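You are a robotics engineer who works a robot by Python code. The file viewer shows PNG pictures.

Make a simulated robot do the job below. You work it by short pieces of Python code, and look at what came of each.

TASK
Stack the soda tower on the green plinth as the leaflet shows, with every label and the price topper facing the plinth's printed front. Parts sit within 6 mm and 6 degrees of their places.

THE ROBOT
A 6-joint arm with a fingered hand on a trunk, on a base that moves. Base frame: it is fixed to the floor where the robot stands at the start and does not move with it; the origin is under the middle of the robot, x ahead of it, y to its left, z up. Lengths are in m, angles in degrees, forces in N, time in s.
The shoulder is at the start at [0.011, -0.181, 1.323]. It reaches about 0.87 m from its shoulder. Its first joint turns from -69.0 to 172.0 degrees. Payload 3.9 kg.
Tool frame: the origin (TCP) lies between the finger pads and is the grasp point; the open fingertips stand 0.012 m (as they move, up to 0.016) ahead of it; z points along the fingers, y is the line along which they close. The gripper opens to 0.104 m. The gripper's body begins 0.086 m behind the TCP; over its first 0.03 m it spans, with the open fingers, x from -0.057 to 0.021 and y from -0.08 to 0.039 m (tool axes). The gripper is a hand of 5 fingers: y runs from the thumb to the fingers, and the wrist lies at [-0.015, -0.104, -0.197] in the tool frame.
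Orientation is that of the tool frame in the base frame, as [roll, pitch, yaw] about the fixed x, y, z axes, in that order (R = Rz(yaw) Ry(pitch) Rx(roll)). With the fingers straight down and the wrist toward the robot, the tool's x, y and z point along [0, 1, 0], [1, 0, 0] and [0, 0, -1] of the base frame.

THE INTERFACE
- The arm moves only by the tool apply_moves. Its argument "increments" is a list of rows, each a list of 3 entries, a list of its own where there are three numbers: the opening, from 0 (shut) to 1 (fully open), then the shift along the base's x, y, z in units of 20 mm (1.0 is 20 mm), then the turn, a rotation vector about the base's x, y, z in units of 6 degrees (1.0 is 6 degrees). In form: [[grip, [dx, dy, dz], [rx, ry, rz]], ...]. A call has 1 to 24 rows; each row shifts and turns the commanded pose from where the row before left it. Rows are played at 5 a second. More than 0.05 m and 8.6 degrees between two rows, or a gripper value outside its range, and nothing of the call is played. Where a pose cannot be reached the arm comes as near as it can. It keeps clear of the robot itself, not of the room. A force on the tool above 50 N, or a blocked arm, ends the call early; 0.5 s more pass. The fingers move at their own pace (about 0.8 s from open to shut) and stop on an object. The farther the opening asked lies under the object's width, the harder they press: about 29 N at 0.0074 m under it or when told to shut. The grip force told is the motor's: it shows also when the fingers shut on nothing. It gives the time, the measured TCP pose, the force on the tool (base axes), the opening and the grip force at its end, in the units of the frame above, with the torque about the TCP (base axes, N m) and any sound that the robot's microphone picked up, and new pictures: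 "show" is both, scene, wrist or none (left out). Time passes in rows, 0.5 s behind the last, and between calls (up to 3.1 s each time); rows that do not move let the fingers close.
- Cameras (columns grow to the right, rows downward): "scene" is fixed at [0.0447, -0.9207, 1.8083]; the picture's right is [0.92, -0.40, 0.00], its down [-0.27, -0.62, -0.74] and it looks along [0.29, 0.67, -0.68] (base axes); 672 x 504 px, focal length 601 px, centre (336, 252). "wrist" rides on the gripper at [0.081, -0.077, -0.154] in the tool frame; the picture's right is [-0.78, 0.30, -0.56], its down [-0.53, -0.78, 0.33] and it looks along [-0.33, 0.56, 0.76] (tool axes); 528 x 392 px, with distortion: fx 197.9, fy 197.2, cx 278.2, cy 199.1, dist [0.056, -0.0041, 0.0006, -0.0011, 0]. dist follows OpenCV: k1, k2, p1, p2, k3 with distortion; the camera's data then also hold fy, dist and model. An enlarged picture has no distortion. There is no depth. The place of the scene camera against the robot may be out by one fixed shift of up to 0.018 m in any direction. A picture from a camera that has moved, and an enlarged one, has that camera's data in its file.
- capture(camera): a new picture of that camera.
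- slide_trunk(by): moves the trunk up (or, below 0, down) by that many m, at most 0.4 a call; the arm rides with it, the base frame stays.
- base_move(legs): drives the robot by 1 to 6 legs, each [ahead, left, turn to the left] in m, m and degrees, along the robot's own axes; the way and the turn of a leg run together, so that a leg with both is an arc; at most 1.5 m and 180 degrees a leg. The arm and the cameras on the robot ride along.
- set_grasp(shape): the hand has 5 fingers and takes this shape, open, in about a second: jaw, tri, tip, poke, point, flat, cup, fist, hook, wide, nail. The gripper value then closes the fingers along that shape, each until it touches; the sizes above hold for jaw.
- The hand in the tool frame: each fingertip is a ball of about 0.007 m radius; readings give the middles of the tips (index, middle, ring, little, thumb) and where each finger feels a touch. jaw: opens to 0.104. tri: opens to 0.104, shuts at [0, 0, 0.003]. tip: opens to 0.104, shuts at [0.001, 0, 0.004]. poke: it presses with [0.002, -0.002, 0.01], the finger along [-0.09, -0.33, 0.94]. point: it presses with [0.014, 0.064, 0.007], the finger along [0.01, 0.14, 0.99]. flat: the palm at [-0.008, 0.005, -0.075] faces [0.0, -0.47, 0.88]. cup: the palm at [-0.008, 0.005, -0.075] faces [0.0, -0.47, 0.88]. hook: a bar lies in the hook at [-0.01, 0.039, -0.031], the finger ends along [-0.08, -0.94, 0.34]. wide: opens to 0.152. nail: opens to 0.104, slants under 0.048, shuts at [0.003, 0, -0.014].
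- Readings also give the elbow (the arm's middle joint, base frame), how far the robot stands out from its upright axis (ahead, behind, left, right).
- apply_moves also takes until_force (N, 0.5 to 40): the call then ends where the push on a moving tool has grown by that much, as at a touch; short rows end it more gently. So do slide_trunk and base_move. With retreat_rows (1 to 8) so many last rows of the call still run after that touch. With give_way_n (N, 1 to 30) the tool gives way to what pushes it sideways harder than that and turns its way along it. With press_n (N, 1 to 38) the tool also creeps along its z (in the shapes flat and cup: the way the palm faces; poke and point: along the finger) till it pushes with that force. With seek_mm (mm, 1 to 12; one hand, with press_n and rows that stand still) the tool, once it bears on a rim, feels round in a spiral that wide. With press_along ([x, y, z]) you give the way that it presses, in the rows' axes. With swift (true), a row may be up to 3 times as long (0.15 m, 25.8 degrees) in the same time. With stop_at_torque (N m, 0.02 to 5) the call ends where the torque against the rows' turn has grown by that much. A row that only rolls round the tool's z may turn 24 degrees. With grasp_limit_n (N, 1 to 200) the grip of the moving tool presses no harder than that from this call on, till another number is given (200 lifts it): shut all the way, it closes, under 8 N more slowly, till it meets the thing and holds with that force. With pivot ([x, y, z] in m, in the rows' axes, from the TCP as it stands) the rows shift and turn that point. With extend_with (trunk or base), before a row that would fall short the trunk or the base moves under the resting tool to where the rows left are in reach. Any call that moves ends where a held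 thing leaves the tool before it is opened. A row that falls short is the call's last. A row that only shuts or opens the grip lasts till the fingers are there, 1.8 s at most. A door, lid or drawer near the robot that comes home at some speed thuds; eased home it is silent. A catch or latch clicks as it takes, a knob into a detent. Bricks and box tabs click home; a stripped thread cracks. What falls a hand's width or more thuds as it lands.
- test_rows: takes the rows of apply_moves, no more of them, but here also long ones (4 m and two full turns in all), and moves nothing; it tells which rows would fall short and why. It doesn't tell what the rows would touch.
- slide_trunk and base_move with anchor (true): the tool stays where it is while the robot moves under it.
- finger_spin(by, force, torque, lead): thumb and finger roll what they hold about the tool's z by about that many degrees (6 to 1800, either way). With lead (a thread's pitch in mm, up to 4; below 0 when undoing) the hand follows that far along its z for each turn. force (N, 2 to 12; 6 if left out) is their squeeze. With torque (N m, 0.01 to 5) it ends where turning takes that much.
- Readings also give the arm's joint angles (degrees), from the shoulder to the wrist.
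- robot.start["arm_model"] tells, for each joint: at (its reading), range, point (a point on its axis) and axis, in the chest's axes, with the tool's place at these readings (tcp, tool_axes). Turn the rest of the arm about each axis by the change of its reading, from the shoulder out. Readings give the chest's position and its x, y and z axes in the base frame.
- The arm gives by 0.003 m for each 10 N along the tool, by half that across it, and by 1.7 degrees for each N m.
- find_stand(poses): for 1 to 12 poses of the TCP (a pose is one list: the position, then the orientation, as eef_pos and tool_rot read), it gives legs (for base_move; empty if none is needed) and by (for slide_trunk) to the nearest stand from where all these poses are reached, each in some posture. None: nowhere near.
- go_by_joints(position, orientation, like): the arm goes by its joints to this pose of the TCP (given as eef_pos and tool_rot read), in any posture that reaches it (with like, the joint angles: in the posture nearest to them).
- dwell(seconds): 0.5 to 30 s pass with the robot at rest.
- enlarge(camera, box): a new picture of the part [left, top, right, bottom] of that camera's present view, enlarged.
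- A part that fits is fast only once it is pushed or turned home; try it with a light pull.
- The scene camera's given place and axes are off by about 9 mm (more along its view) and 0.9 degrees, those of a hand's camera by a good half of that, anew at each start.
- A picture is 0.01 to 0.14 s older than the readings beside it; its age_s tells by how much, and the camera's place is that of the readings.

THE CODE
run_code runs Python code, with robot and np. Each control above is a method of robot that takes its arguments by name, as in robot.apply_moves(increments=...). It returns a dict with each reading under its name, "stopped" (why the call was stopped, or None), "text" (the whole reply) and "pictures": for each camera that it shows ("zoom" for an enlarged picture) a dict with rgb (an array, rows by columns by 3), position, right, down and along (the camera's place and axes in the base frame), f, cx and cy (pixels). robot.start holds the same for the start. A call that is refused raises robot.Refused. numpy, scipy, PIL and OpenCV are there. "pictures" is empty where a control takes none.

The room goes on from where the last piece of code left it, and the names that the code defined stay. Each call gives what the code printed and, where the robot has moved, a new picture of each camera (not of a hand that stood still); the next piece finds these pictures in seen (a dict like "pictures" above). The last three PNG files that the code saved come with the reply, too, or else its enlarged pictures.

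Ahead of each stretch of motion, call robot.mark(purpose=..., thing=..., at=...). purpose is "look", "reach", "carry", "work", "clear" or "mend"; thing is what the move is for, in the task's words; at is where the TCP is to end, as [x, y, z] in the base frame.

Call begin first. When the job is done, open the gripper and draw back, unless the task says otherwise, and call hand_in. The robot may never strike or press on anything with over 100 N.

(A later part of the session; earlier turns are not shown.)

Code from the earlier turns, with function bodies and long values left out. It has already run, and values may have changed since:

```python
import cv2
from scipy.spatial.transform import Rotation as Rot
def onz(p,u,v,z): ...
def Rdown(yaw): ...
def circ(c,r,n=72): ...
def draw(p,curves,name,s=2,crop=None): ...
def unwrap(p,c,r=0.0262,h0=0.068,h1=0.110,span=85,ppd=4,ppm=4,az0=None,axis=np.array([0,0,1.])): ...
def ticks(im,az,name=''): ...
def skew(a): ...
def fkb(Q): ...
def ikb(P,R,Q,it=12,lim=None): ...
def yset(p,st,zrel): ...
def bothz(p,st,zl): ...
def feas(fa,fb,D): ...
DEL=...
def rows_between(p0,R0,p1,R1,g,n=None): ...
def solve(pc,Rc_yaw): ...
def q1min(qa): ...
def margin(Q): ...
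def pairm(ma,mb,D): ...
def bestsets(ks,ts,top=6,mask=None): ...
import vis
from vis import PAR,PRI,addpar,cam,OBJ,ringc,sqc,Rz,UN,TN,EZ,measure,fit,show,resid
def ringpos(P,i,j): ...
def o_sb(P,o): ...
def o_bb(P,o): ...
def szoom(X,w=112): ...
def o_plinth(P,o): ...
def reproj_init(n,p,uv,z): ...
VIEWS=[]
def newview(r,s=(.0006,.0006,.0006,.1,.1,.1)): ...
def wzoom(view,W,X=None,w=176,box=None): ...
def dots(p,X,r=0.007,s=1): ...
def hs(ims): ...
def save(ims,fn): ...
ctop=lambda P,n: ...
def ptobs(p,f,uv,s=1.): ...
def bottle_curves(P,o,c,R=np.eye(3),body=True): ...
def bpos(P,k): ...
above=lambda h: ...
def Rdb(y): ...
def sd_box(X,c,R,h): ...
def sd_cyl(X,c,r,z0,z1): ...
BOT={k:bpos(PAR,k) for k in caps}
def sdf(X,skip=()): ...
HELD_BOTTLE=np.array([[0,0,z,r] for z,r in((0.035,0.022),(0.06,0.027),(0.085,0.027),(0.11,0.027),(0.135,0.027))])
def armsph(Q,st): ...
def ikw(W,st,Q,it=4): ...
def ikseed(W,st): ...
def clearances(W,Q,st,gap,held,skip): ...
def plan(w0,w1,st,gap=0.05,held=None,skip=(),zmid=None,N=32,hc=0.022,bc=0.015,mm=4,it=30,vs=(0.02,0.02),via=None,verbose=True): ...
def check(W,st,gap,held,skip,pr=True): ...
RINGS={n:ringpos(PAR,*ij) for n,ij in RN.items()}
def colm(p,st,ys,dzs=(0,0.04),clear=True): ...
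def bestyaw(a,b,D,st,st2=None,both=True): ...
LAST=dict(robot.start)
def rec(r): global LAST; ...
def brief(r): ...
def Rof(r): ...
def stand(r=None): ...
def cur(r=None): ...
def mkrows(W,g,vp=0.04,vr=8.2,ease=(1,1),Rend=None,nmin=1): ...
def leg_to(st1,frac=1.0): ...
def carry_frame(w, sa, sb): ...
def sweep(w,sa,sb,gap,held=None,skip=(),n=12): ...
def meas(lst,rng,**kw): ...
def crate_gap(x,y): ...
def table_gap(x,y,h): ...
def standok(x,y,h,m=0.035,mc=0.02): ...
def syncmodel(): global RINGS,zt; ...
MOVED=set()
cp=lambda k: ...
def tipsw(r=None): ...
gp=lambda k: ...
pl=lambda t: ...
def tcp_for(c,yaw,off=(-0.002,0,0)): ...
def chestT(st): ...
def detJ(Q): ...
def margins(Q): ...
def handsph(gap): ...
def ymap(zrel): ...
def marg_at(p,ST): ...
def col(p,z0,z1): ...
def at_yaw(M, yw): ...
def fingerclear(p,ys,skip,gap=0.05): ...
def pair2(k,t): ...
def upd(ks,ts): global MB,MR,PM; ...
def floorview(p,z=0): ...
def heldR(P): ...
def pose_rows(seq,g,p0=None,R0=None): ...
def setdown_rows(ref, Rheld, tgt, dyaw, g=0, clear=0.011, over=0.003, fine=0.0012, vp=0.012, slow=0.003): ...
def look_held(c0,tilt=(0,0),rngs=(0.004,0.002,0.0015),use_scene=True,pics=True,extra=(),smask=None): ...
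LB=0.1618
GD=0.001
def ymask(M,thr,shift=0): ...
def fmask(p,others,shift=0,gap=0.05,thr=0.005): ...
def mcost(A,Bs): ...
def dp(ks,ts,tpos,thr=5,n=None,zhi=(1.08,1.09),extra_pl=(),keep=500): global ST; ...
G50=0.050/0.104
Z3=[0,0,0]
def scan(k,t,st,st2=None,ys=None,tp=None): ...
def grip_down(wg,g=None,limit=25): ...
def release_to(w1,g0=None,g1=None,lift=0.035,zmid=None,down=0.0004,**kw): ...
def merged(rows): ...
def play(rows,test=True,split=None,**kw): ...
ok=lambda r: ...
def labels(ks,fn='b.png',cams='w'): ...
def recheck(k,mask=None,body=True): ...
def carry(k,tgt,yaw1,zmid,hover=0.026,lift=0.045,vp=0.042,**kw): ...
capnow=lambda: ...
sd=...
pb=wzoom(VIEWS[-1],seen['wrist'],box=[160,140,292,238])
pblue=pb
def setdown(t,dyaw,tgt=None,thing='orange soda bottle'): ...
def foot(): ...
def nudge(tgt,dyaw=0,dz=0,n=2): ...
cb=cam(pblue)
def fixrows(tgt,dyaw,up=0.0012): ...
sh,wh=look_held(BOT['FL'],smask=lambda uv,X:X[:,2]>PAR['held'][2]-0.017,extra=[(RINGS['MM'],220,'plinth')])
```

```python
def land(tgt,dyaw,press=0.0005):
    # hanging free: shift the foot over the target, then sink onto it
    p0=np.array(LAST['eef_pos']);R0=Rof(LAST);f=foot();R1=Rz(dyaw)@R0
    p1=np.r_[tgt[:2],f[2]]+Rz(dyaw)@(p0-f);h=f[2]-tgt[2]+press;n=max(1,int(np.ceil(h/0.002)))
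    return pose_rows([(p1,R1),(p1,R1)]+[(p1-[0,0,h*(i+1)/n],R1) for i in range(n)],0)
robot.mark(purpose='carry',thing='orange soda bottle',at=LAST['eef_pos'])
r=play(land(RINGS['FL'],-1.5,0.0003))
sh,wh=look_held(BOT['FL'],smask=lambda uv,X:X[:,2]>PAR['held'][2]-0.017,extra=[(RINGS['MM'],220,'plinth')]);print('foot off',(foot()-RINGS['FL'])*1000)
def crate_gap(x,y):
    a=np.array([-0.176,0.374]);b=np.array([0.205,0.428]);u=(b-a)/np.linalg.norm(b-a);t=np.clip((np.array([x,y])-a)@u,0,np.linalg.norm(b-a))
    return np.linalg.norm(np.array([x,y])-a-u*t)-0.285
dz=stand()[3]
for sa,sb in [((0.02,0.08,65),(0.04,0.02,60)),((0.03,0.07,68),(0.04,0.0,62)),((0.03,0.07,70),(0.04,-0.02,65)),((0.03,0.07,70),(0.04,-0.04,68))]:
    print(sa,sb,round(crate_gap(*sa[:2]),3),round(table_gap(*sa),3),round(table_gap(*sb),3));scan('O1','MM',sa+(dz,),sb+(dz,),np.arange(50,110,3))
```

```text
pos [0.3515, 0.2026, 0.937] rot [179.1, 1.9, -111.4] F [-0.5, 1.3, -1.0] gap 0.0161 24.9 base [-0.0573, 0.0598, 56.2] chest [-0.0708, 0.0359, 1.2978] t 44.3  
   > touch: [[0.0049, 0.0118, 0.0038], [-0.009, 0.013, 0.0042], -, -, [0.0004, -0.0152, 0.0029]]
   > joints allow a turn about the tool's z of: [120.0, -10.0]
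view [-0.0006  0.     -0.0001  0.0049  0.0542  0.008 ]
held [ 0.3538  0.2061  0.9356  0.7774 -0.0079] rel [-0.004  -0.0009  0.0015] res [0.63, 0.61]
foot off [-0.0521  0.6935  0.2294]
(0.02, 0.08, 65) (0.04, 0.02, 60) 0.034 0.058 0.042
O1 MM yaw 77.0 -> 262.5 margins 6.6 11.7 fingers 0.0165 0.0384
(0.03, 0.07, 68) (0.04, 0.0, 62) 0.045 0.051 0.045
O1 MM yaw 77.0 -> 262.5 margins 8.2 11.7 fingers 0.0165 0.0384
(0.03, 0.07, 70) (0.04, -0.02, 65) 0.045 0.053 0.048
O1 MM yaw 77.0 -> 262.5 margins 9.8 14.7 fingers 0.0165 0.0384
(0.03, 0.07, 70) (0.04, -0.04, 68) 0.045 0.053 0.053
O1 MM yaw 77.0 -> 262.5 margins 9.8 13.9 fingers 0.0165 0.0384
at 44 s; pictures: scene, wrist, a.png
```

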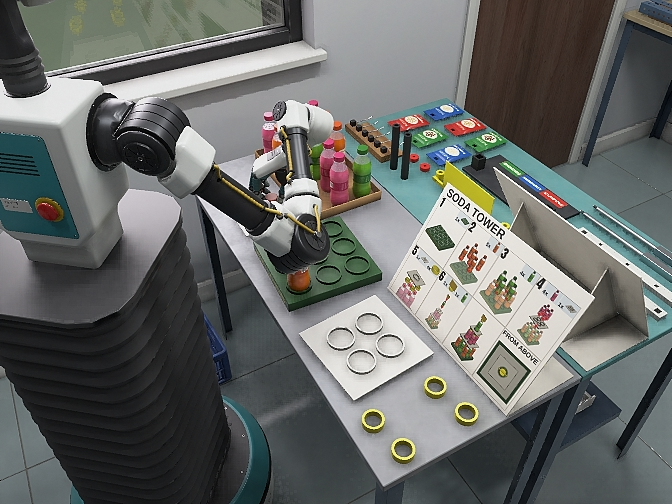

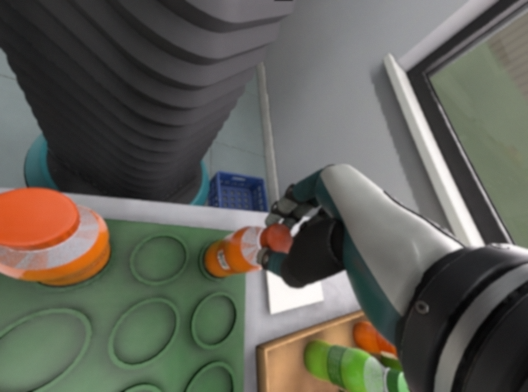

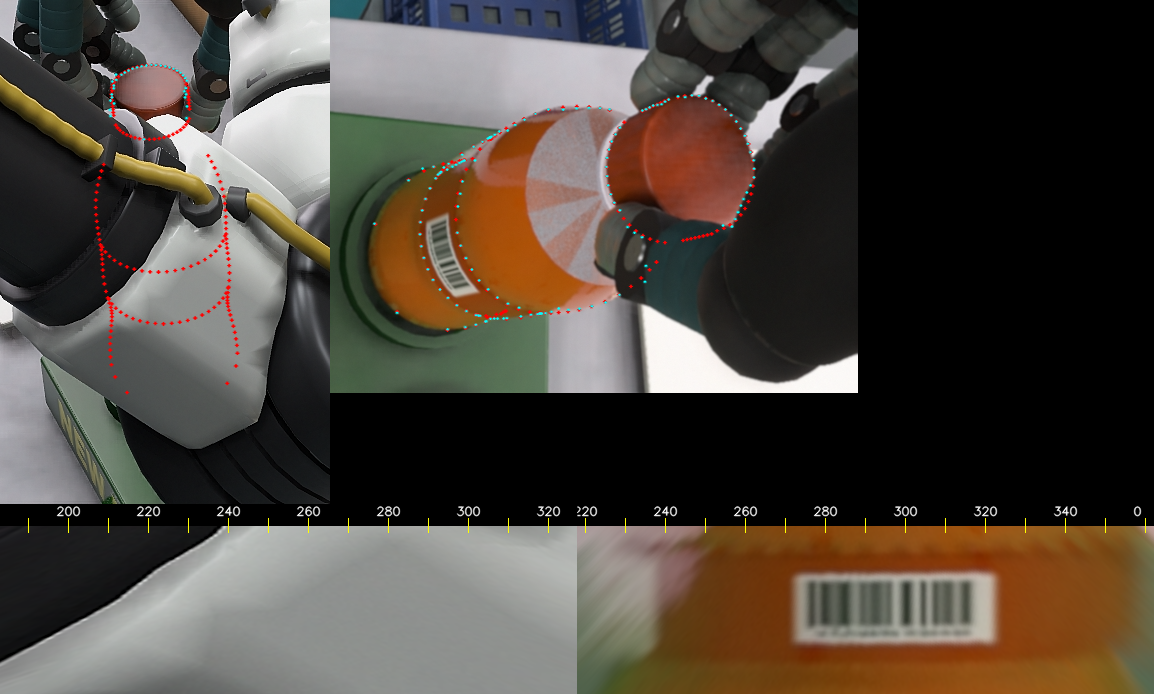

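```python
def via_base(wgoal,sB,gap,held=None,skip=(),ydir=0,hs_=np.arange(0,0.21,0.01),need=(0.03,0.022,0.022)):
    sA=stand();sB=tuple(sB[:3])+(sA[3],)
    for h in hs_:
        for dy in ([0] if not ydir else np.arange(0,61,10)*ydir):
            wB=wgoal+[0,0,h,dy];Q,e=ikseed(wB,sB)
            if e[0]>1e-3 or margins(Q).min()<4.5: continue
            wA=carry_frame(wB,sA,sB);c,okb=sweep(wA,sA,sB,gap,held,skip)
            if np.all(c>need): print('via h',round(h,3),'dy',dy,'clear',c,'base ok',okb,wA);return wA
            break
    print('no via');return None
def drive(sB):
    r=rec(robot.base_move(legs=[leg_to(sB)]));brief(r);x,y,h,_=stand();print('gaps',round(crate_gap(x,y),3),round(table_gap(x,y,h),3));return r
def check_cap(k,wg,tol=5):
    Wp=robot.capture(camera='wrist')['pictures']['wrist'];newview(LAST)
    p=wzoom(VIEWS[-1],Wp,BOT[k]-[0,0,0.02],176);addpar('held',np.r_[BOT[k],0,0],[.005,.005,.0005,.01,.01])
    for rng in (0.004,0.0015): O=meas([(p,'heldcap')],rng);fit(O,['held'],it=2)
    d=PAR['held'][:3]-BOT[k];print('cap off (mm)',(d*1000).round(1),len(O[0]['idx']));save(show(p,['heldcap'],O,s=1),'b.png');return d
def descend_to(wg,k):
    c0=cur();top=wg+[0,0,0.03,0]
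    if c0[2]-top[2]>0.012 or abs(c0[3]-wg[3])>4: W=np.array([c0,top,wg])
    else: W=np.array([c0,np.r_[wg[:2],c0[2]-0.008,wg[3]],wg])
    check(W,stand(),0.05,None,(k,))
    return play(mkrows(W,G50,vp=0.016)+[[0,Z3,Z3]],grasp_limit_n=GF)
GF=20
SA=(0.03,0.07,70);wg=tcp_for(gp('O1'),77)
wA=via_base(wg+[0,0,0.036,0],SA,0.05,need=(0.03,0.018,0.02))
rows=release_to(wA);print(len(rows))
robot.mark(purpose='reach',thing='orange soda bottle',at=wg[:3].tolist())
r=play(rows)
if ok(r): r=drive(SA)
if ok(r): d=check_cap('O1',wg);recheck('FL')
```

```text
via h 0.0 dy 0 clear [0.1365 0.0228 1.    ] base ok True [ 0.5118  0.4253  0.9443 63.2   ]
{'ik': 0.0, 'margin': 6.112, 'arm': 0.061, 'hand': 0.023, 'held': 1.0, 'trunk': 0.052, 'dq': 6.942, 'len': 0.277, 'ztop': 0.972} at (np.int64(0), np.int64(3))
26
pos [0.5115, 0.4242, 0.9411] rot [179.9, -0.2, 63.2] F [0.1, -0.2, 0.0] gap 0.0499 0.0 base [-0.0573, 0.0598, 56.2] chest [-0.0715, 0.039, 1.2981] t 51.9  
   > joints allow a turn about the tool's z of: [20.0, -150.0]
pos [0.4953, 0.5619, 0.9428] rot [-179.9, 0.0, 76.9] F [-0.1, 0.0, 0.4] gap 0.0499 0.1 base [0.0285, 0.0686, 70.2] chest [0.0217, 0.046, 1.2983] t 53.9  
gaps 0.046 0.055
cap off (mm) [-1.4 -1.  -0.1] 57
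FL off (mm) [-0.8  0.4  0. ]
at 54 s; pictures: scene, wrist, b.png
```

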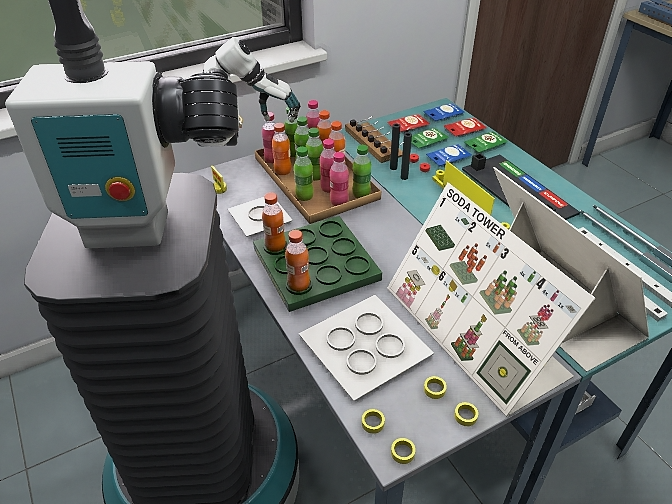

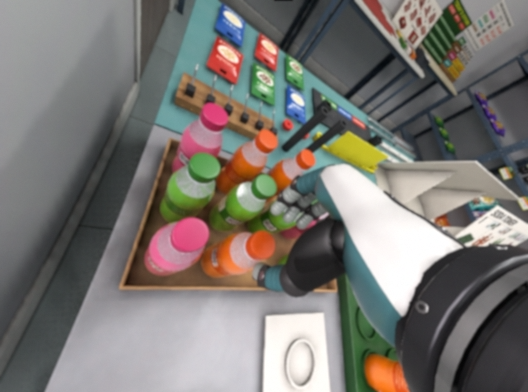

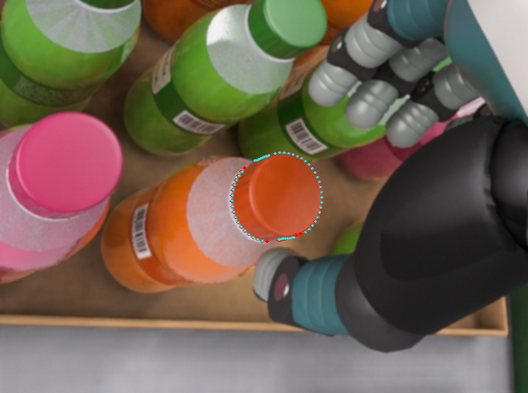

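```python
def tcp_for(c,yaw,off=(-0.003,0,0)): return np.r_[np.array(c)-Rdown(yaw)@np.array(off),yaw]
labels(['O1','FL','FR','G3','G2','O4'],fn='c.png',cams='sssssw')
wg=tcp_for(gp('O1')+np.r_[d[:2],0],77)
r=descend_to(wg,'O1')
BOT.pop('O1');MOVED.add('O1')
SB=(0.04,-0.02,65);wp=tcp_for(pl('MM'),cur()[3]+DEL['O1'])
wA=via_base(wp+[0,0,0.026,0],SB,0.03,HELD_BOTTLE,ydir=-1)
c0=cur();W=plan(c0+[0,0,0.045,0],wA,stand(),0.03,HELD_BOTTLE,(),zmid=1.05,it=50,vs=(1,0));print(W[::4])
```

```text
{'ik': 0.0, 'margin': 9.447, 'arm': 0.113, 'hand': 0.017, 'held': 1.0, 'trunk': 0.154, 'dq': 5.218, 'len': 0.035, 'ztop': 0.943} at (np.int64(6), np.int64(6))
pos [0.4942, 0.5605, 0.908] rot [-179.9, 0.0, 77.0] F [-0.5, 0.2, 0.2] gap 0.0207 19.9 base [0.0284, 0.0685, 70.2] chest [0.0217, 0.0459, 1.2983] t 56.9  
   > touch: [[0.0041, 0.0134, 0.0041], [-0.0092, 0.0139, 0.0041], -, -, [0.0001, -0.014, 0.0023]]
   > joints allow a turn about the tool's z of: [10.0, -150.0]
via h 0.13 dy 0 clear [0.2238 0.143  0.0245] base ok True [  0.4073   0.253    1.0904 267.7   ]
{'ik': 0.0, 'margin': 7.164, 'arm': 0.024, 'hand': 0.044, 'held': 0.015, 'trunk': 0.076, 'dq': 8.361, 'len': 0.354, 'ztop': 1.09} at (np.int64(82), np.int64(8))
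[[  0.4942   0.5605   0.953   77.    ]
 [  0.4892   0.5458   0.9728 100.7329]
 [  0.4777   0.5115   0.9925 124.4696]
 [  0.4647   0.4722   1.0119 148.2177]
 [  0.4521   0.4306   1.0301 171.9824]
 [  0.4404   0.3867   1.046  195.7715]
 [  0.4291   0.342    1.0609 219.6476]
 [  0.4181   0.2974   1.0756 243.6358]
 [  0.4073   0.253    1.0904 267.7   ]]
at 57 s; pictures: scene, wrist, c.png
```

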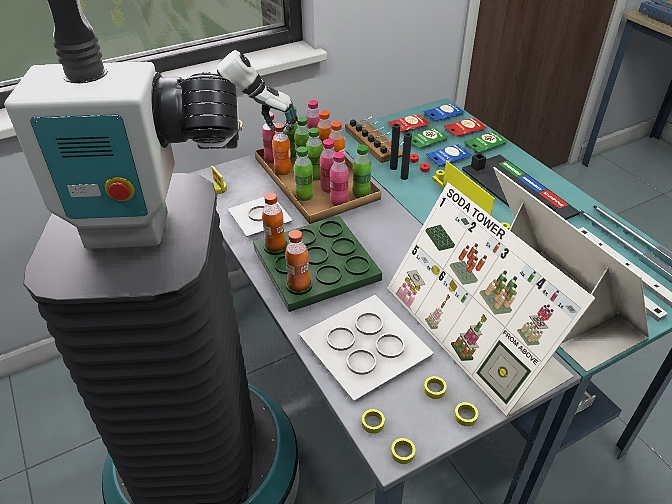

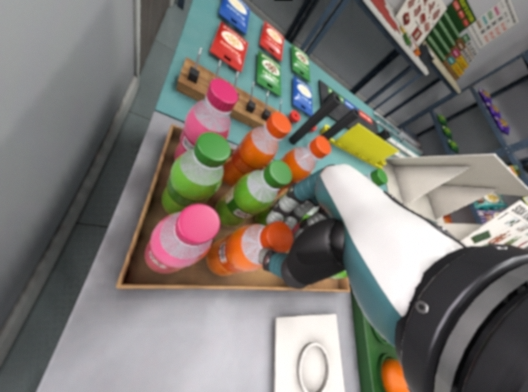

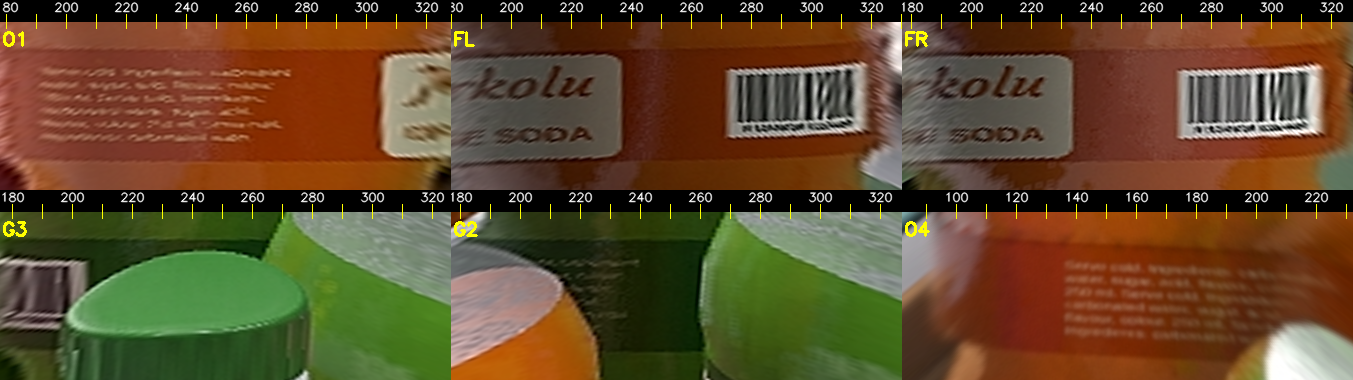

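```python
for k in DEL: DEL[k]-=0.9
def via_base(wgoal,sB,gap,held=None,skip=(),ydir=0,need=(0.03,0.02,0.02),lat=0.04,hmax=0.21):
    sA=stand();sB=tuple(sB[:3])+(sA[3],);g=np.arange(-lat,lat+1e-6,0.01) if lat else [0]
    cand=sorted([(2*h+1.5*np.hypot(dx,dy)+0.0015*abs(a),dx,dy,h,a) for h in np.arange(0,hmax,0.01) for dx in g for dy in g for a in ([0] if not ydir else np.arange(0,61,15)*ydir)])
    Wc=np.array([wgoal+c[1:] for c in cand]);Q,e=ikseed(Wc,sB);good=(e<1e-3)&(margins(Q).min(1)>4.5)
    c=clearances(Wc,Q,sB,gap,held,skip);good&=(c[0].min(1)>need[0])&(c[1].min(1)>need[1])&(c[2].min(1)>need[2]*0.9)
    idx=np.where(good)[0]
    th=np.radians(sB[2]-sA[2]);Mf=lambda t:(np.array([[np.sin(t),np.cos(t)-1],[1-np.cos(t),np.sin(t)]])/t if abs(t)>1e-5 else np.eye(2))
    v=np.linalg.solve(Mf(th),np.array(sB[:2])-sA[:2]);cB,RB=chestT(sB);okb=True;cl=np.full((len(Wc),3),9.)
    for s in np.linspace(0,1,14)[:-1]:
        xy=np.array(sA[:2])+Mf(th*s)@v*s;st=(xy[0],xy[1],sA[2]+(sB[2]-sA[2])*s,sA[3]);okb&=standok(*st[:3],m=0.028,mc=0.018)
        cs,Rs=chestT(st);Ws=np.c_[cs+(Wc[idx,:3]-cB)@RB@Rs.T,Wc[idx,3]-sB[2]+st[2]]
        c=clearances(Ws,Q[idx],st,gap,held,skip);m=np.stack([c[0].min(1),c[1].min(1),c[2].min(1)],1);cl[idx]=np.minimum(cl[idx],m)
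        idx=idx[np.all(m>np.array(need)*[1,1,0.9],1)]
        if len(idx)==0: print('no via');return None
    i=idx[0];wA=carry_frame(Wc[i],sA,sB);print('via',np.round(cand[i][1:],3),'clear',cl[i],'base ok',okb,wA);return wA if okb else None
wp=tcp_for(pl('MM'),cur()[3]+DEL['O1'])
wA=via_base(wp+[0,0,0.026,0],SB,0.03,HELD_BOTTLE,ydir=-1)
c0=cur();W=plan(c0+[0,0,0.045,0],wA,stand(),0.03,HELD_BOTTLE,(),zmid=1.02,it=50,vs=(1,0));print(W[::4])
rows=mkrows(np.vstack([c0,W]),0,vp=0.042,vr=8.5);print(len(rows))
```

```text
via [0.01 0.   0.   0.  ] clear [0.1706 0.0314 0.0188] base ok True [  0.4172   0.2539   0.9604 266.8   ]
{'ik': 0.0, 'margin': 8.552, 'arm': 0.024, 'hand': 0.039, 'held': 0.015, 'trunk': 0.078, 'dq': 7.655, 'len': 0.335, 'ztop': 1.0} at (np.int64(16), np.int64(5))
[[  0.4942   0.5605   0.953   77.    ]
 [  0.4892   0.549    0.9665 102.7997]
 [  0.4776   0.522    0.9794 128.5293]
 [  0.4646   0.4905   0.9911 154.0685]
 [  0.4516   0.4553   0.9993 179.0623]
 [  0.4394   0.4114   0.9973 202.3104]
 [  0.4308   0.36     0.9866 224.0324]
 [  0.4237   0.3071   0.9737 245.4353]
 [  0.4172   0.2539   0.9604 266.8   ]]
25
at 57 s; pictures: none, as the robot has not moved
```

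```python
Q,e=ikseed(W,stand());X,r_,tb=armsph(Q,stand());dd=sdf(X)-r_;i,j=np.unravel_index(dd.argmin(),dd.shape);print(i,j,X[i,j])
rows=mkrows(np.vstack([c0,W]),0,vp=0.045,vr=8.55,ease=(0,1));print(len(rows))
robot.mark(purpose='carry',thing='orange soda bottle',at=wp[:3].tolist())
r=play(rows)
if ok(r): r=drive(SB)
capnow=lambda:np.array(LAST['eef_pos'])+Rof(LAST)@[-0.004,-0.0005,-0.001]
if ok(r): sh,wh=look_held(capnow(),extra=[(RINGS['MM'],260,'plinth')]);print('foot off',(foot()-RINGS['MM'])*1000)
```

```text
18 2 [0.3758 0.0929 1.0256]
24
pos [0.4174, 0.2543, 0.961] rot [179.6, 0.2, -93.4] F [0.2, 0.5, -2.8] gap 0.0206 19.7 base [0.0284, 0.0685, 70.2] chest [0.0236, 0.0437, 1.2968] t 62.9  
   > touch: [[0.0047, 0.0135, 0.0029], [-0.0102, 0.0142, 0.0042], -, -, [-0.0014, -0.015, 0.0032]]
   > joints allow a turn about the tool's z of: [20.0, -10.0]
pos [0.4442, 0.1293, 0.9593] rot [179.5, 0.2, -98.7] F [0.3, 0.4, -3.2] gap 0.0201 20.3 base [0.0389, -0.0177, 65.0] chest [0.0321, -0.0435, 1.2974] t 64.9  
   > touch: [[0.0048, 0.0126, 0.0044], [-0.0102, 0.0128, 0.0044], -, -, [-0.0021, -0.0145, 0.0031]]
gaps 0.133 0.049
view [-0.0002  0.0001 -0.0002  0.0118  0.0275 -0.0148]
held [0.4448 0.1319 0.9616 0.2849 0.3834] rel [-0.0027 -0.0002 -0.0023] res [1.7, 1.18]
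foot off [ 9.2944  0.3873 26.2317]
at 65 s; pictures: scene, wrist, a.png
```

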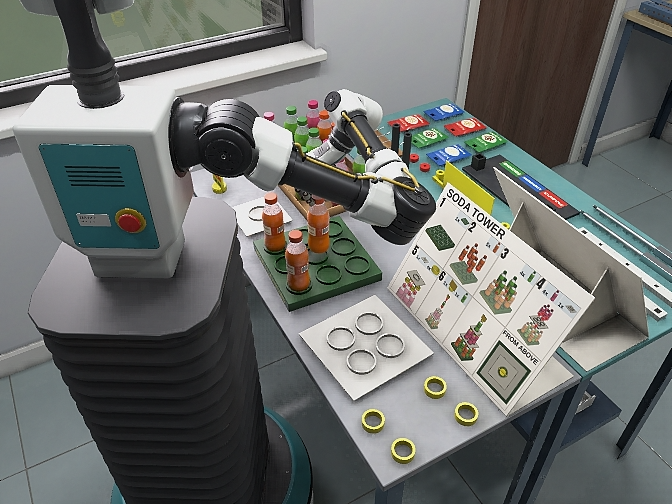

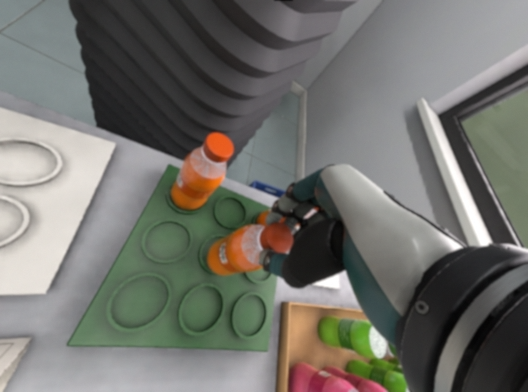

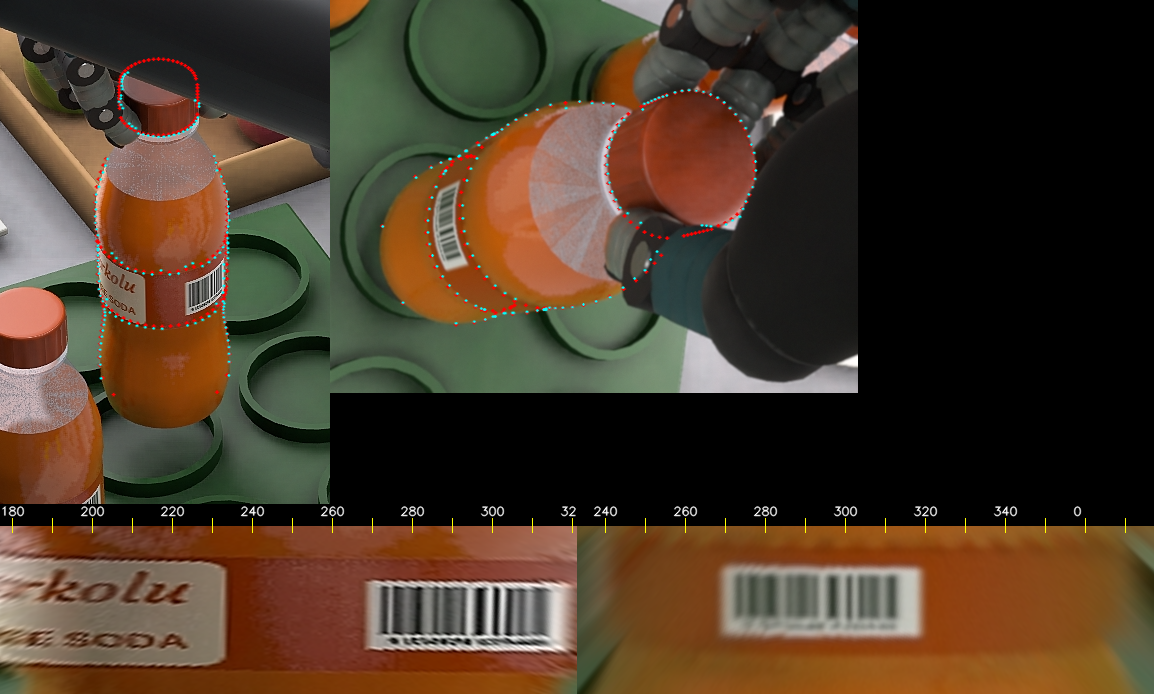

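```python
def look_held(c0,tilt=(0,0),rngs=(0.004,0.002,0.0015),use_scene=True,pics=True,extra=(),smask=None):
    Wp=robot.capture(camera='wrist')['pictures']['wrist'];newview(LAST,(.001,.001,.001,.15,.15,.15));vn=VIEWS[-1][0]
    addpar('held',np.r_[c0,tilt],[.003,.003,.003,3,3])
    sh=szoom(c0-[0,0,0.085]);wh=wzoom(VIEWS[-1],Wp,c0-[0,0,0.05],120)
    ref=[(wzoom(VIEWS[-1],Wp,X,w),n) for X,w,n in extra]+[(wh,n) for X,w,n in extra[:1]];RO=[]
    def notarm(p):  # keep only edges that have the soda's or cap's colour on one side
        hsv=cv2.cvtColor(p['rgb'],cv2.COLOR_RGB2HSV);m=cv2.dilate(((hsv[...,1]>110)&(hsv[...,2]>35)).astype(np.uint8),np.ones((7,7),np.uint8))
        return lambda uv,X:m[np.clip(uv[:,1].astype(int),0,m.shape[0]-1),np.clip(uv[:,0].astype(int),0,m.shape[1]-1)]>0
    def nothand(p,name):
        cc=cam(p);tip=vis.pj(cc,np.array(LAST['eef_pos']));return None
    if ref:
        for rng in (0.003,0.0015): RO=meas(ref,rng,thr=3);fit(RO,[vn],it=2)
    for rng in rngs:
        HO=meas(([(sh,'held',smask or notarm(sh))] if use_scene else [])+[(wh,'held',notarm(wh))],rng);sd=fit(HO+RO,['held',vn],it=3)
    print('view',PAR[vn]);print('held',PAR['held'],'rel',Rof(LAST).T@(PAR['held'][:3]-LAST['eef_pos']),'res',[(len(o['idx']),round(float(np.median(np.abs(resid(o,PAR)))),2)) for o in HO+RO])
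    if pics:
        a=hs([show(sh,['held'],HO,s=1)[:,170:500],show(wh,['held'],HO+RO,s=1)]);ims=[]
        for p in (sh,wh):
            im,az=unwrap(cam(p),PAR['held'][:3],ppd=4,ppm=2,r=0.0263,axis=heldR(PAR)[:,2],span=72);ims.append(ticks(im,az))
        b=hs(ims);Wd=max(a.shape[1],b.shape[1]);pad=lambda i:np.hstack([i,np.zeros((i.shape[0],Wd-i.shape[1],3),np.uint8)])
        save(np.vstack([pad(a),pad(b)]),'a.png')
    return sh,wh
def sink(tgt,dyaw,stop=0.003,thing='orange soda bottle',vp=0.014):
    # tgt: where the foot is to rest. Straighten, centre above the ring's rim, sink to 'stop' above the floor
    p0=np.array(LAST['eef_pos']);R0=Rof(LAST);C=Rz(dyaw)@heldR(PAR).T;ref=PAR['held'][:3]
    p1=tgt+[0,0,LB+stop]+C@(p0-ref);top=p1+[0,0,0.011-stop];rv=Rot.from_matrix(C).as_rotvec()
    n=max(2,int(np.ceil(np.linalg.norm(top-p0)/vp)),int(np.ceil(np.degrees(np.linalg.norm(rv))/5)));seq=[]
    for i in range(1,n+1):
        s=i/n;u=min(1,s*1.6);seq.append((p0+(top-p0)*[u,u,s],Rot.from_rotvec(rv*u).as_matrix()@R0))
    seq+=[(p1+[0,0,0.003],C@R0),(p1,C@R0)]
    robot.mark(purpose='carry',thing=thing,at=(p1-[0,0,stop]).tolist())
    return play(pose_rows(seq,0))
r=sink(RINGS['MM'],1.0)
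sh,wh=look_held(RINGS['MM']+[0,0,LB+0.003],extra=[(RINGS['MM'],260,'plinth')]);print('foot off',(foot()-RINGS['MM'])*1000)
```

```text
pos [0.434, 0.1302, 0.9364] rot [179.9, -0.1, -97.4] F [0.8, 0.1, -2.8] gap 0.0201 19.7 base [0.0389, -0.0176, 65.0] chest [0.032, -0.0433, 1.2974] t 66.0  
   > touch: [[0.0045, 0.0136, 0.004], [-0.0094, 0.0127, 0.0041], -, -, [-0.0006, -0.0154, 0.0026]]
   > joints allow a turn about the tool's z of: [20.0, -10.0]
view [-0.0001  0.0003  0.0001  0.0585  0.0345 -0.0649]
held [ 0.435   0.1333  0.9377 -0.0963  0.3648] rel [-0.0033 -0.0006 -0.0013] res [(131, 0.25), (134, 0.56), (396, 0.26), (135, 0.34)]
foot off [-0.4443  0.7128  2.3586]
at 66 s; pictures: scene, wrist, a.png
```

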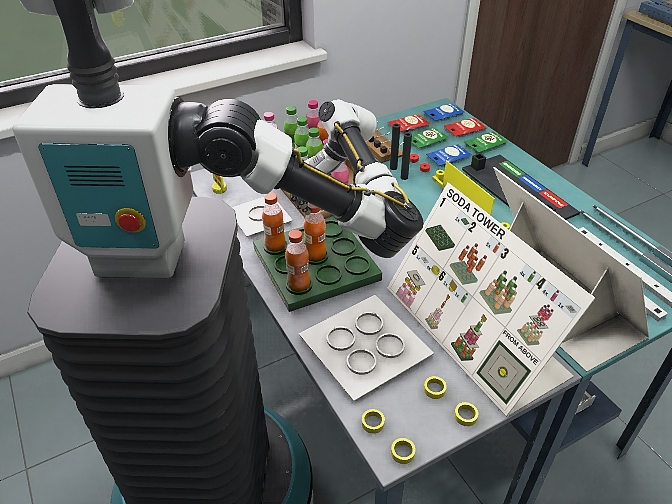

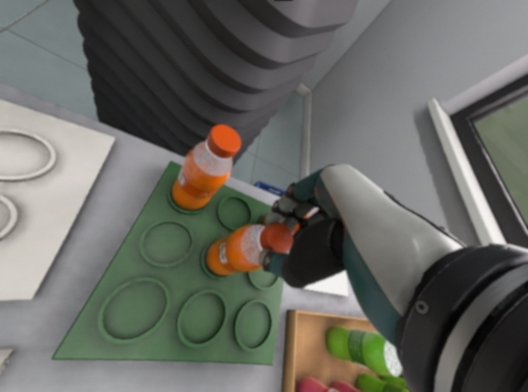

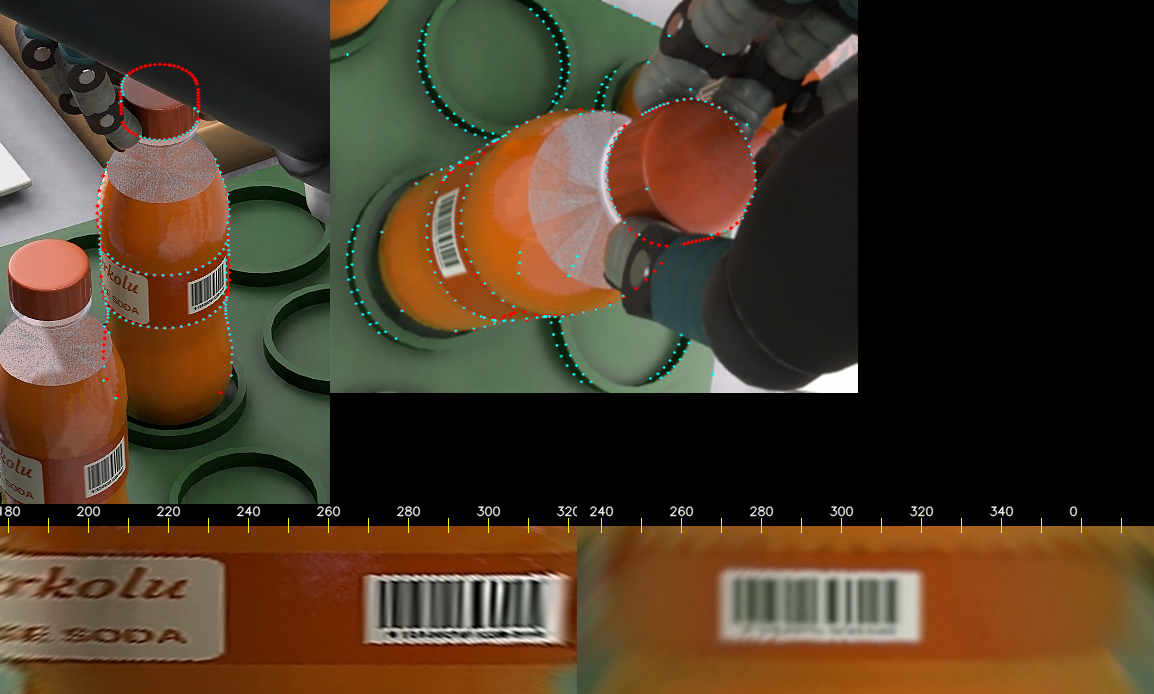

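```python
def land(tgt,dyaw=0,press=0.0004):
    p0=np.array(LAST['eef_pos']);R0=Rof(LAST);f=foot();R1=Rz(dyaw)@R0
    p1=np.r_[tgt[:2],f[2]]+Rz(dyaw)@(p0-f);h=f[2]-tgt[2]+press
    return pose_rows([(p1-[0,0,h*0.25],R1),(p1-[0,0,h*0.7],R1),(p1-[0,0,h],R1)],0)
r=play(land(RINGS['MM']));BOT['MM']=RINGS['MM']+[0,0,LB]
dz=stand()[3]
for sa in [(0.06,0.08,90),(0.06,0.08,85),(0.065,0.085,95),(0.055,0.085,80)]:
  for sb in [(0,0.08,60),(0.0,0.07,62),(-0.02,0.07,60),(0.02,0.08,62)]:
    print(sa,sb,round(crate_gap(*sa[:2]),3),round(table_gap(*sa),3),round(crate_gap(*sb[:2]),3),end=' ');scan('O4','BL',sa+(dz,),sb+(dz,),np.arange(170,230,3))
for sa in [(0,0.08,60),(0.02,0.08,62),(0.02,0.08,66)]:
  for sb in [(-0.16,-0.04,45),(-0.06,0.06,40),(-0.1,0.02,45),(-0.02,0.08,35)]:
    print(sa,sb,end=' ');scan('O5','BR',sa+(dz,),sb+(dz,),np.arange(130,220,3))
```

```text
pos [0.435, 0.1292, 0.9342] rot [179.9, -0.1, -97.4] F [0.1, -0.1, -2.9] gap 0.0205 19.8 base [0.0389, -0.0176, 65.0] chest [0.032, -0.0433, 1.2975] t 67.0  
   > touch: [[0.0049, 0.0129, 0.0038], [-0.0083, 0.0133, 0.0027], -, -, [0.0002, -0.0149, 0.003]]
   > joints allow a turn about the tool's z of: [20.0, -10.0]
(0.06, 0.08, 90) (0, 0.08, 60) 0.039 0.046 0.031 O4 BL yaw 209.0 -> 88.1 margins 10.3 6.3 fingers 0.0128 0.0681
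(0.06, 0.08, 90) (0.0, 0.07, 62) 0.039 0.046 0.041 O4 BL yaw 206.0 -> 85.1 margins 12.5 5.2 fingers 0.014 0.0699
(0.06, 0.08, 90) (-0.02, 0.07, 60) 0.039 0.046 0.038 O4 BL yaw 209.0 -> 88.1 margins 10.3 7.7 fingers 0.0128 0.0681
(0.06, 0.08, 90) (0.02, 0.08, 62) 0.039 0.046 0.034 O4 BL yaw 212.0 -> 91.1 margins 4.4 4.0 fingers 0.0118 0.0664
(0.06, 0.08, 85) (0, 0.08, 60) 0.039 0.039 0.031 O4 BL yaw 206.0 -> 85.1 margins 6.2 6.2 fingers 0.014 0.0699
(0.06, 0.08, 85) (0.0, 0.07, 62) 0.039 0.039 0.041 O4 BL yaw 206.0 -> 85.1 margins 6.2 5.2 fingers 0.014 0.0699
(0.06, 0.08, 85) (-0.02, 0.07, 60) 0.039 0.039 0.038 O4 BL yaw 203.0 -> 82.1 margins 10.0 6.3 fingers 0.0153 0.0717
(0.06, 0.08, 85) (0.02, 0.08, 62) 0.039 0.039 0.034 O4 BL yaw 206.0 -> 85.1 margins 6.2 3.2 fingers 0.014 0.0699
(0.065, 0.085, 95) (0, 0.08, 60) 0.035 0.049 0.031 O4 BL yaw 209.0 -> 88.1 margins 16.1 6.3 fingers 0.0128 0.0681
(0.065, 0.085, 95) (0.0, 0.07, 62) 0.035 0.049 0.041 O4 BL yaw 218.0 -> 97.1 margins 10.4 6.3 fingers 0.0083 0.063
(0.065, 0.085, 95) (-0.02, 0.07, 60) 0.035 0.049 0.038 O4 BL yaw 218.0 -> 97.1 margins 10.4 7.8 fingers 0.0083 0.063
(0.065, 0.085, 95) (0.02, 0.08, 62) 0.035 0.049 0.034 O4 BL yaw 218.0 -> 97.1 margins 10.4 4.9 fingers 0.0083 0.063
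(0.055, 0.085, 80) (0, 0.08, 60) 0.034 0.037 0.031 O4 BL yaw 197.0 -> 76.1 margins 8.9 2.8 fingers 0.0176 0.0749
(0.055, 0.085, 80) (0.0, 0.07, 62) 0.034 0.037 0.041 O4 BL yaw 197.0 -> 76.1 margins 8.9 1.7 fingers 0.0176 0.0749
(0.055, 0.085, 80) (-0.02, 0.07, 60) 0.034 0.037 0.038 O4 BL yaw 197.0 -> 76.1 margins 8.9 4.0 fingers 0.0176 0.0749
(0.055, 0.085, 80) (0.02, 0.08, 62) 0.034 0.037 0.034 O4 BL yaw 197.0 -> 76.1 margins 8.9 0.9 fingers 0.0176 0.0749
(0, 0.08, 60) (-0.16, -0.04, 45) O5 BR yaw 154.0 -> 21.1 margins 7.9 7.0 fingers 0.0195 0.0562
(0, 0.08, 60) (-0.06, 0.06, 40) O5 BR yaw 163.0 -> 30.1 margins -3.0 -2.5 fingers 0.0169 0.0528
(0, 0.08, 60) (-0.1, 0.02, 45) O5 BR yaw 160.0 -> 27.1 margins 5.1 -2.6 fingers 0.0177 0.0538
(0, 0.08, 60) (-0.02, 0.08, 35) O5 BR yaw 160.0 -> 27.1 margins 5.1 -2.4 fingers 0.0177 0.0538
(0.02, 0.08, 62) (-0.16, -0.04, 45) O5 BR yaw 169.0 -> 36.1 margins 10.8 11.3 fingers 0.0159 0.0511
(0.02, 0.08, 62) (-0.06, 0.06, 40) O5 BR yaw 178.0 -> 45.1 margins 4.4 3.6 fingers 0.0156 0.0496
(0.02, 0.08, 62) (-0.1, 0.02, 45) O5 BR yaw 178.0 -> 45.1 margins 4.4 4.4 fingers 0.0156 0.0496
(0.02, 0.08, 62) (-0.02, 0.08, 35) O5 BR yaw 172.0 -> 39.1 margins 9.5 2.5 fingers 0.0157 0.0505
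(0.02, 0.08, 66) (-0.16, -0.04, 45) O5 BR yaw 175.0 -> 42.1 margins 12.4 13.2 fingers 0.0156 0.05
(0.02, 0.08, 66) (-0.06, 0.06, 40) O5 BR yaw 184.0 -> 51.1 margins 6.8 5.9 fingers 0.0162 0.0493
(0.02, 0.08, 66) (-0.1, 0.02, 45) O5 BR yaw 184.0 -> 51.1 margins 6.8 6.6 fingers 0.0162 0.0493
(0.02, 0.08, 66) (-0.02, 0.08, 35) O5 BR yaw 184.0 -> 51.1 margins 6.8 2.6 fingers 0.0162 0.0493
at 67 s; pictures: scene, wrist
```

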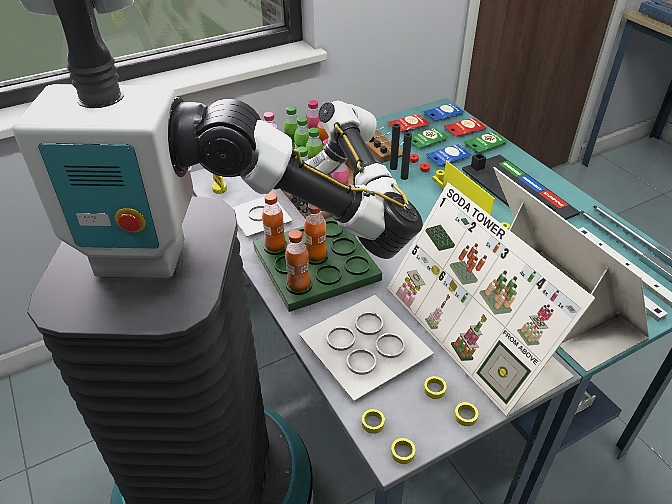

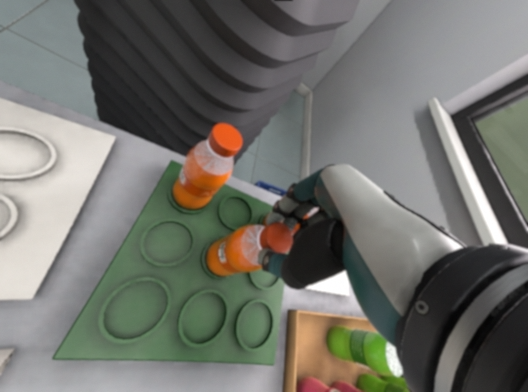

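```python
def release_to(w1,g0=None,g1=None,lift=0.035,zmid=None,down=0.0005,**kw):
    g0=g0 or G50;g1=g1 or g0;c0=cur()
    W=plan(c0+[0,0,lift,0],w1,stand(),max(g0,g1)*0.104,None,(),zmid=zmid,hc=0.02,**kw)
    rows=mkrows(np.vstack([c0,c0+[0,0,0.012,0],W]),lambda s:g0+(g1-g0)*np.clip((s-0.25)*2,0,1),vp=0.045,vr=8.4,ease=(1,1))
    pre=[[0,[0,0,-down/0.02],Z3]] if down else []
    rows[0][1][2]+=down/0.02
    return pre+[[g0,Z3,Z3]]+rows
def fetch(k,yaw,SA=None,thing='orange soda bottle',down=0.0,ydir=0,**kw):
    wg=tcp_for(gp(k),yaw);wA=wg+[0,0,0.036,0]
    if SA is not None: wA=via_base(wA,SA,0.05,need=(0.03,0.018,0.02),ydir=ydir)
    if wA is None: return None
    rows=release_to(wA,down=down,vs=(1,0 if SA is not None else 1),**kw);print(len(rows),'rows')
    robot.mark(purpose='reach',thing=thing,at=wg[:3].tolist())
    r=play(rows)
    if ok(r) and SA is not None: r=drive(SA)
    if not ok(r): return None
    return check_cap(k,wg)
def take(k,yaw,d):
    assert d is not None and np.linalg.norm(d[:2])<0.004
    r=descend_to(tcp_for(gp(k)+np.r_[d[:2],0],yaw),k)
    if ok(r): BOT.pop(k);MOVED.add(k)
    return r
d=fetch('O4',209,(0.06,0.08,90),down=0.0005)
if d is not None: BOT['MM']=recheck('MM');labels(['MM','O4','O5','G2','P4','G3'],fn='c.png',cams='swwwww')
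```

```text
via [0. 0. 0. 0.] clear [0.0798 0.021  1.    ] base ok True [  0.7724   0.1837   0.9443 184.    ]
{'ik': 0.0, 'margin': 10.029, 'arm': 0.08, 'hand': 0.02, 'held': 1.0, 'trunk': 0.277, 'dq': 5.272, 'len': 0.343, 'ztop': 0.97} at (np.int64(18), np.int64(8))
14 rows
pos [0.7709, 0.1838, 0.9449] rot [-179.7, -0.3, -176.2] F [0.9, -0.2, -1.2] gap 0.0494 0.1 base [0.0389, -0.0176, 65.0] chest [0.033, -0.0436, 1.2976] t 71.9  
   > joints allow a turn about the tool's z of: [160.0, -10.0]
pos [0.6401, 0.5685, 0.9455] rot [-179.7, -0.3, -151.1] F [-0.6, 0.3, 1.0] gap 0.0494 0.0 base [0.0613, 0.0778, 90.0] chest [0.0661, 0.0515, 1.298] t 73.7  
gaps 0.042 0.045
cap off (mm) [ 0.2 -0.5  0. ] 58
MM off (mm) [ 0.6 -0.2  0. ]
at 74 s; pictures: scene, wrist, b.png, c.png
```

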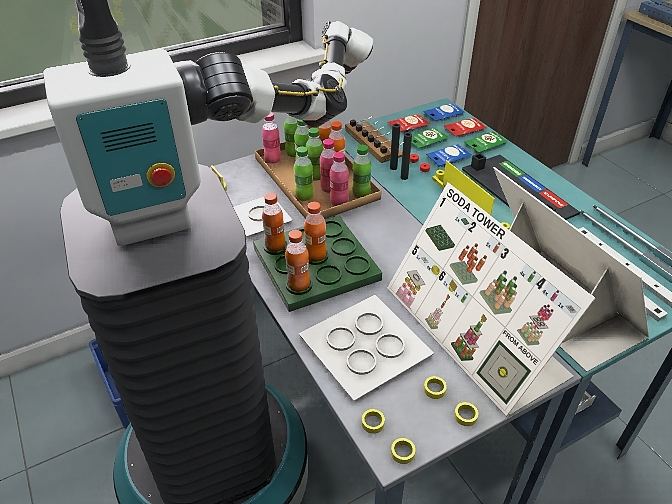

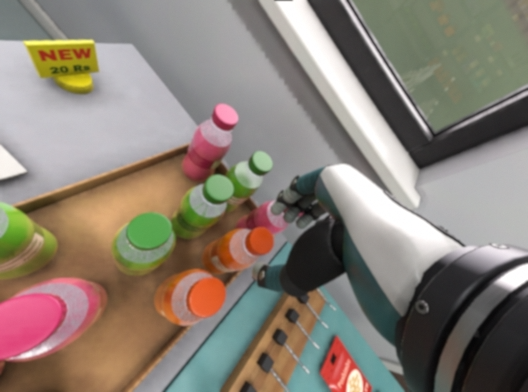

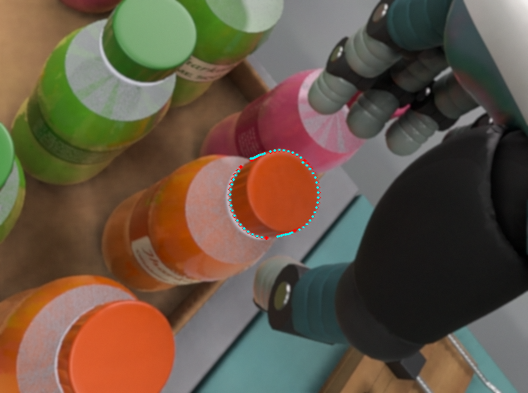

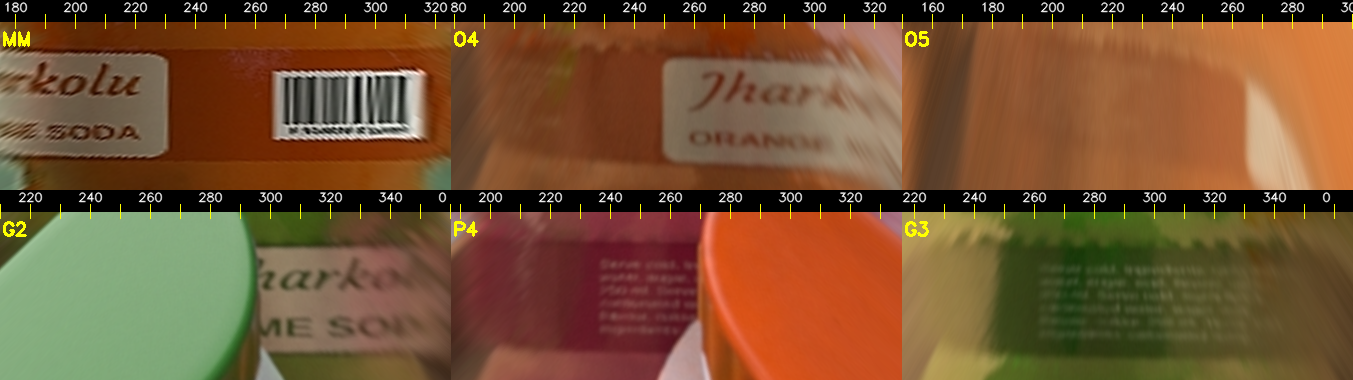

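```python
DEL['O4']=240.1
def bring(k,t,SB=None,tgt=None,zmid=1.09,thing='orange soda bottle',ydir=0,dry=False,lift=0.045,hover=0.026,Dk=None,**kw):
    tgt=RINGS[t] if tgt is None else tgt;c0=cur();h=(SB or stand())[2]
    yp=(c0[3]+(DEL[k] if Dk is None else Dk)-h-90+180)%360-180+h+90;wp=tcp_for(tgt+[0,0,LB-GD],yp);wA=wp+[0,0,hover,0]
    if SB is not None: wA=via_base(wA,SB,0.03,HELD_BOTTLE,ydir=ydir)
    if wA is None: return None
    W=plan(c0+[0,0,lift,0],wA,stand(),0.03,HELD_BOTTLE,(),zmid=zmid,it=60,vs=(1,0 if SB is not None else 1),verbose=False,**kw);o=check(W,stand(),0.03,HELD_BOTTLE,());print(W[::4])
    rows=mkrows(np.vstack([c0,W]),0,vp=0.045,vr=8.5,ease=(1,1));print(len(rows),'rows')
    if dry or o['held']<0.011 or o['arm']<0.015 or o['hand']<0.012 or o['margin']<2.5 or o['ik']>0.001: print('not run');return None
    robot.mark(purpose='carry',thing=thing,at=wp[:3].tolist())
    r=play(rows)
    if ok(r) and SB is not None: r=drive(SB)
    return r
r=take('O4',209,d)
r=bring('O4','BL',(0.005,0.078,61))
if ok(r): sh,wh=look_held(capnow(),extra=[(RINGS['MM'],260,'plinth')]);print('foot off',(foot()-RINGS['BL'])*1000)
```

```text
{'ik': 0.0, 'margin': 11.38, 'arm': 0.104, 'hand': 0.013, 'held': 1.0, 'trunk': 0.272, 'dq': 8.754, 'len': 0.038, 'ztop': 0.946} at (np.int64(6), np.int64(6))
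pos [0.6405, 0.5738, 0.9081] rot [-179.9, -0.1, -151.2] F [-0.1, -0.2, 0.5] gap 0.0225 14.1 base [0.0614, 0.0778, 90.0] chest [0.0674, 0.0552, 1.2983] t 76.3  
   > touch: [[0.0052, 0.0121, 0.0041], [-0.0081, 0.0102, 0.0035], -, -, [0.0007, -0.0168, 0.0028]]
   > joints allow a turn about the tool's z of: [150.0, 0.0]
via [-0.04  0.02  0.01  0.  ] clear [0.0313 0.0663 0.031 ] base ok True [  0.3913   0.4413   0.9704 117.9   ]
{'ik': 0.0, 'margin': 3.872, 'arm': 0.024, 'hand': 0.043, 'held': 0.015, 'trunk': 0.043, 'dq': 7.979, 'len': 0.46, 'ztop': 1.084} at (np.int64(77), np.int64(3))
[[  0.6405   0.5738   0.9531 208.8   ]
 [  0.6384   0.5699   0.994  194.9241]
 [  0.6309   0.5587   1.033  180.7689]
 [  0.6148   0.5456   1.0671 166.3916]
 [  0.5754   0.5391   1.0843 152.9928]
 [  0.5136   0.544    1.0746 140.6824]
 [  0.4448   0.5456   1.0506 129.0494]
 [  0.3954   0.511    1.016  120.7353]
 [  0.3913   0.4413   0.9704 117.9   ]]
16 rows
pos [0.3918, 0.4403, 0.9711] rot [179.7, 0.1, 118.3] F [-1.0, 0.0, -2.2] gap 0.0188 19.4 base [0.0614, 0.0778, 90.0] chest [0.0641, 0.0539, 1.2974] t 80.3  
   > touch: [[0.0054, 0.0126, 0.0033], [-0.0092, 0.0118, 0.0035], -, -, [-0.002, -0.0152, 0.0031]]
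   > joints allow a turn about the tool's z of: [20.0, -50.0]
pos [0.4683, 0.2321, 0.9706] rot [179.8, 0.2, 89.0] F [-0.2, 0.4, -3.4] gap 0.0188 19.5 base [0.0035, 0.0795, 60.7] chest [-0.0064, 0.0542, 1.2982] t 82.5  
   > touch: [[0.0044, 0.0135, 0.0033], [-0.0097, 0.0111, 0.0034], -, -, [-0.0013, -0.0161, 0.0035]]
gaps 0.032 0.072
view [ 0.0008  0.0009  0.0003  0.0448 -0.0498 -0.0186]
held [ 0.4693  0.2321  0.9721 -0.4652  0.8272] rel [-0.      0.001  -0.0015] res [(154, 0.31), (126, 0.47), (298, 0.27), (82, 0.41)]
foot off [-42.7594  17.8056  36.7757]
at 83 s; pictures: scene, wrist, a.png
```

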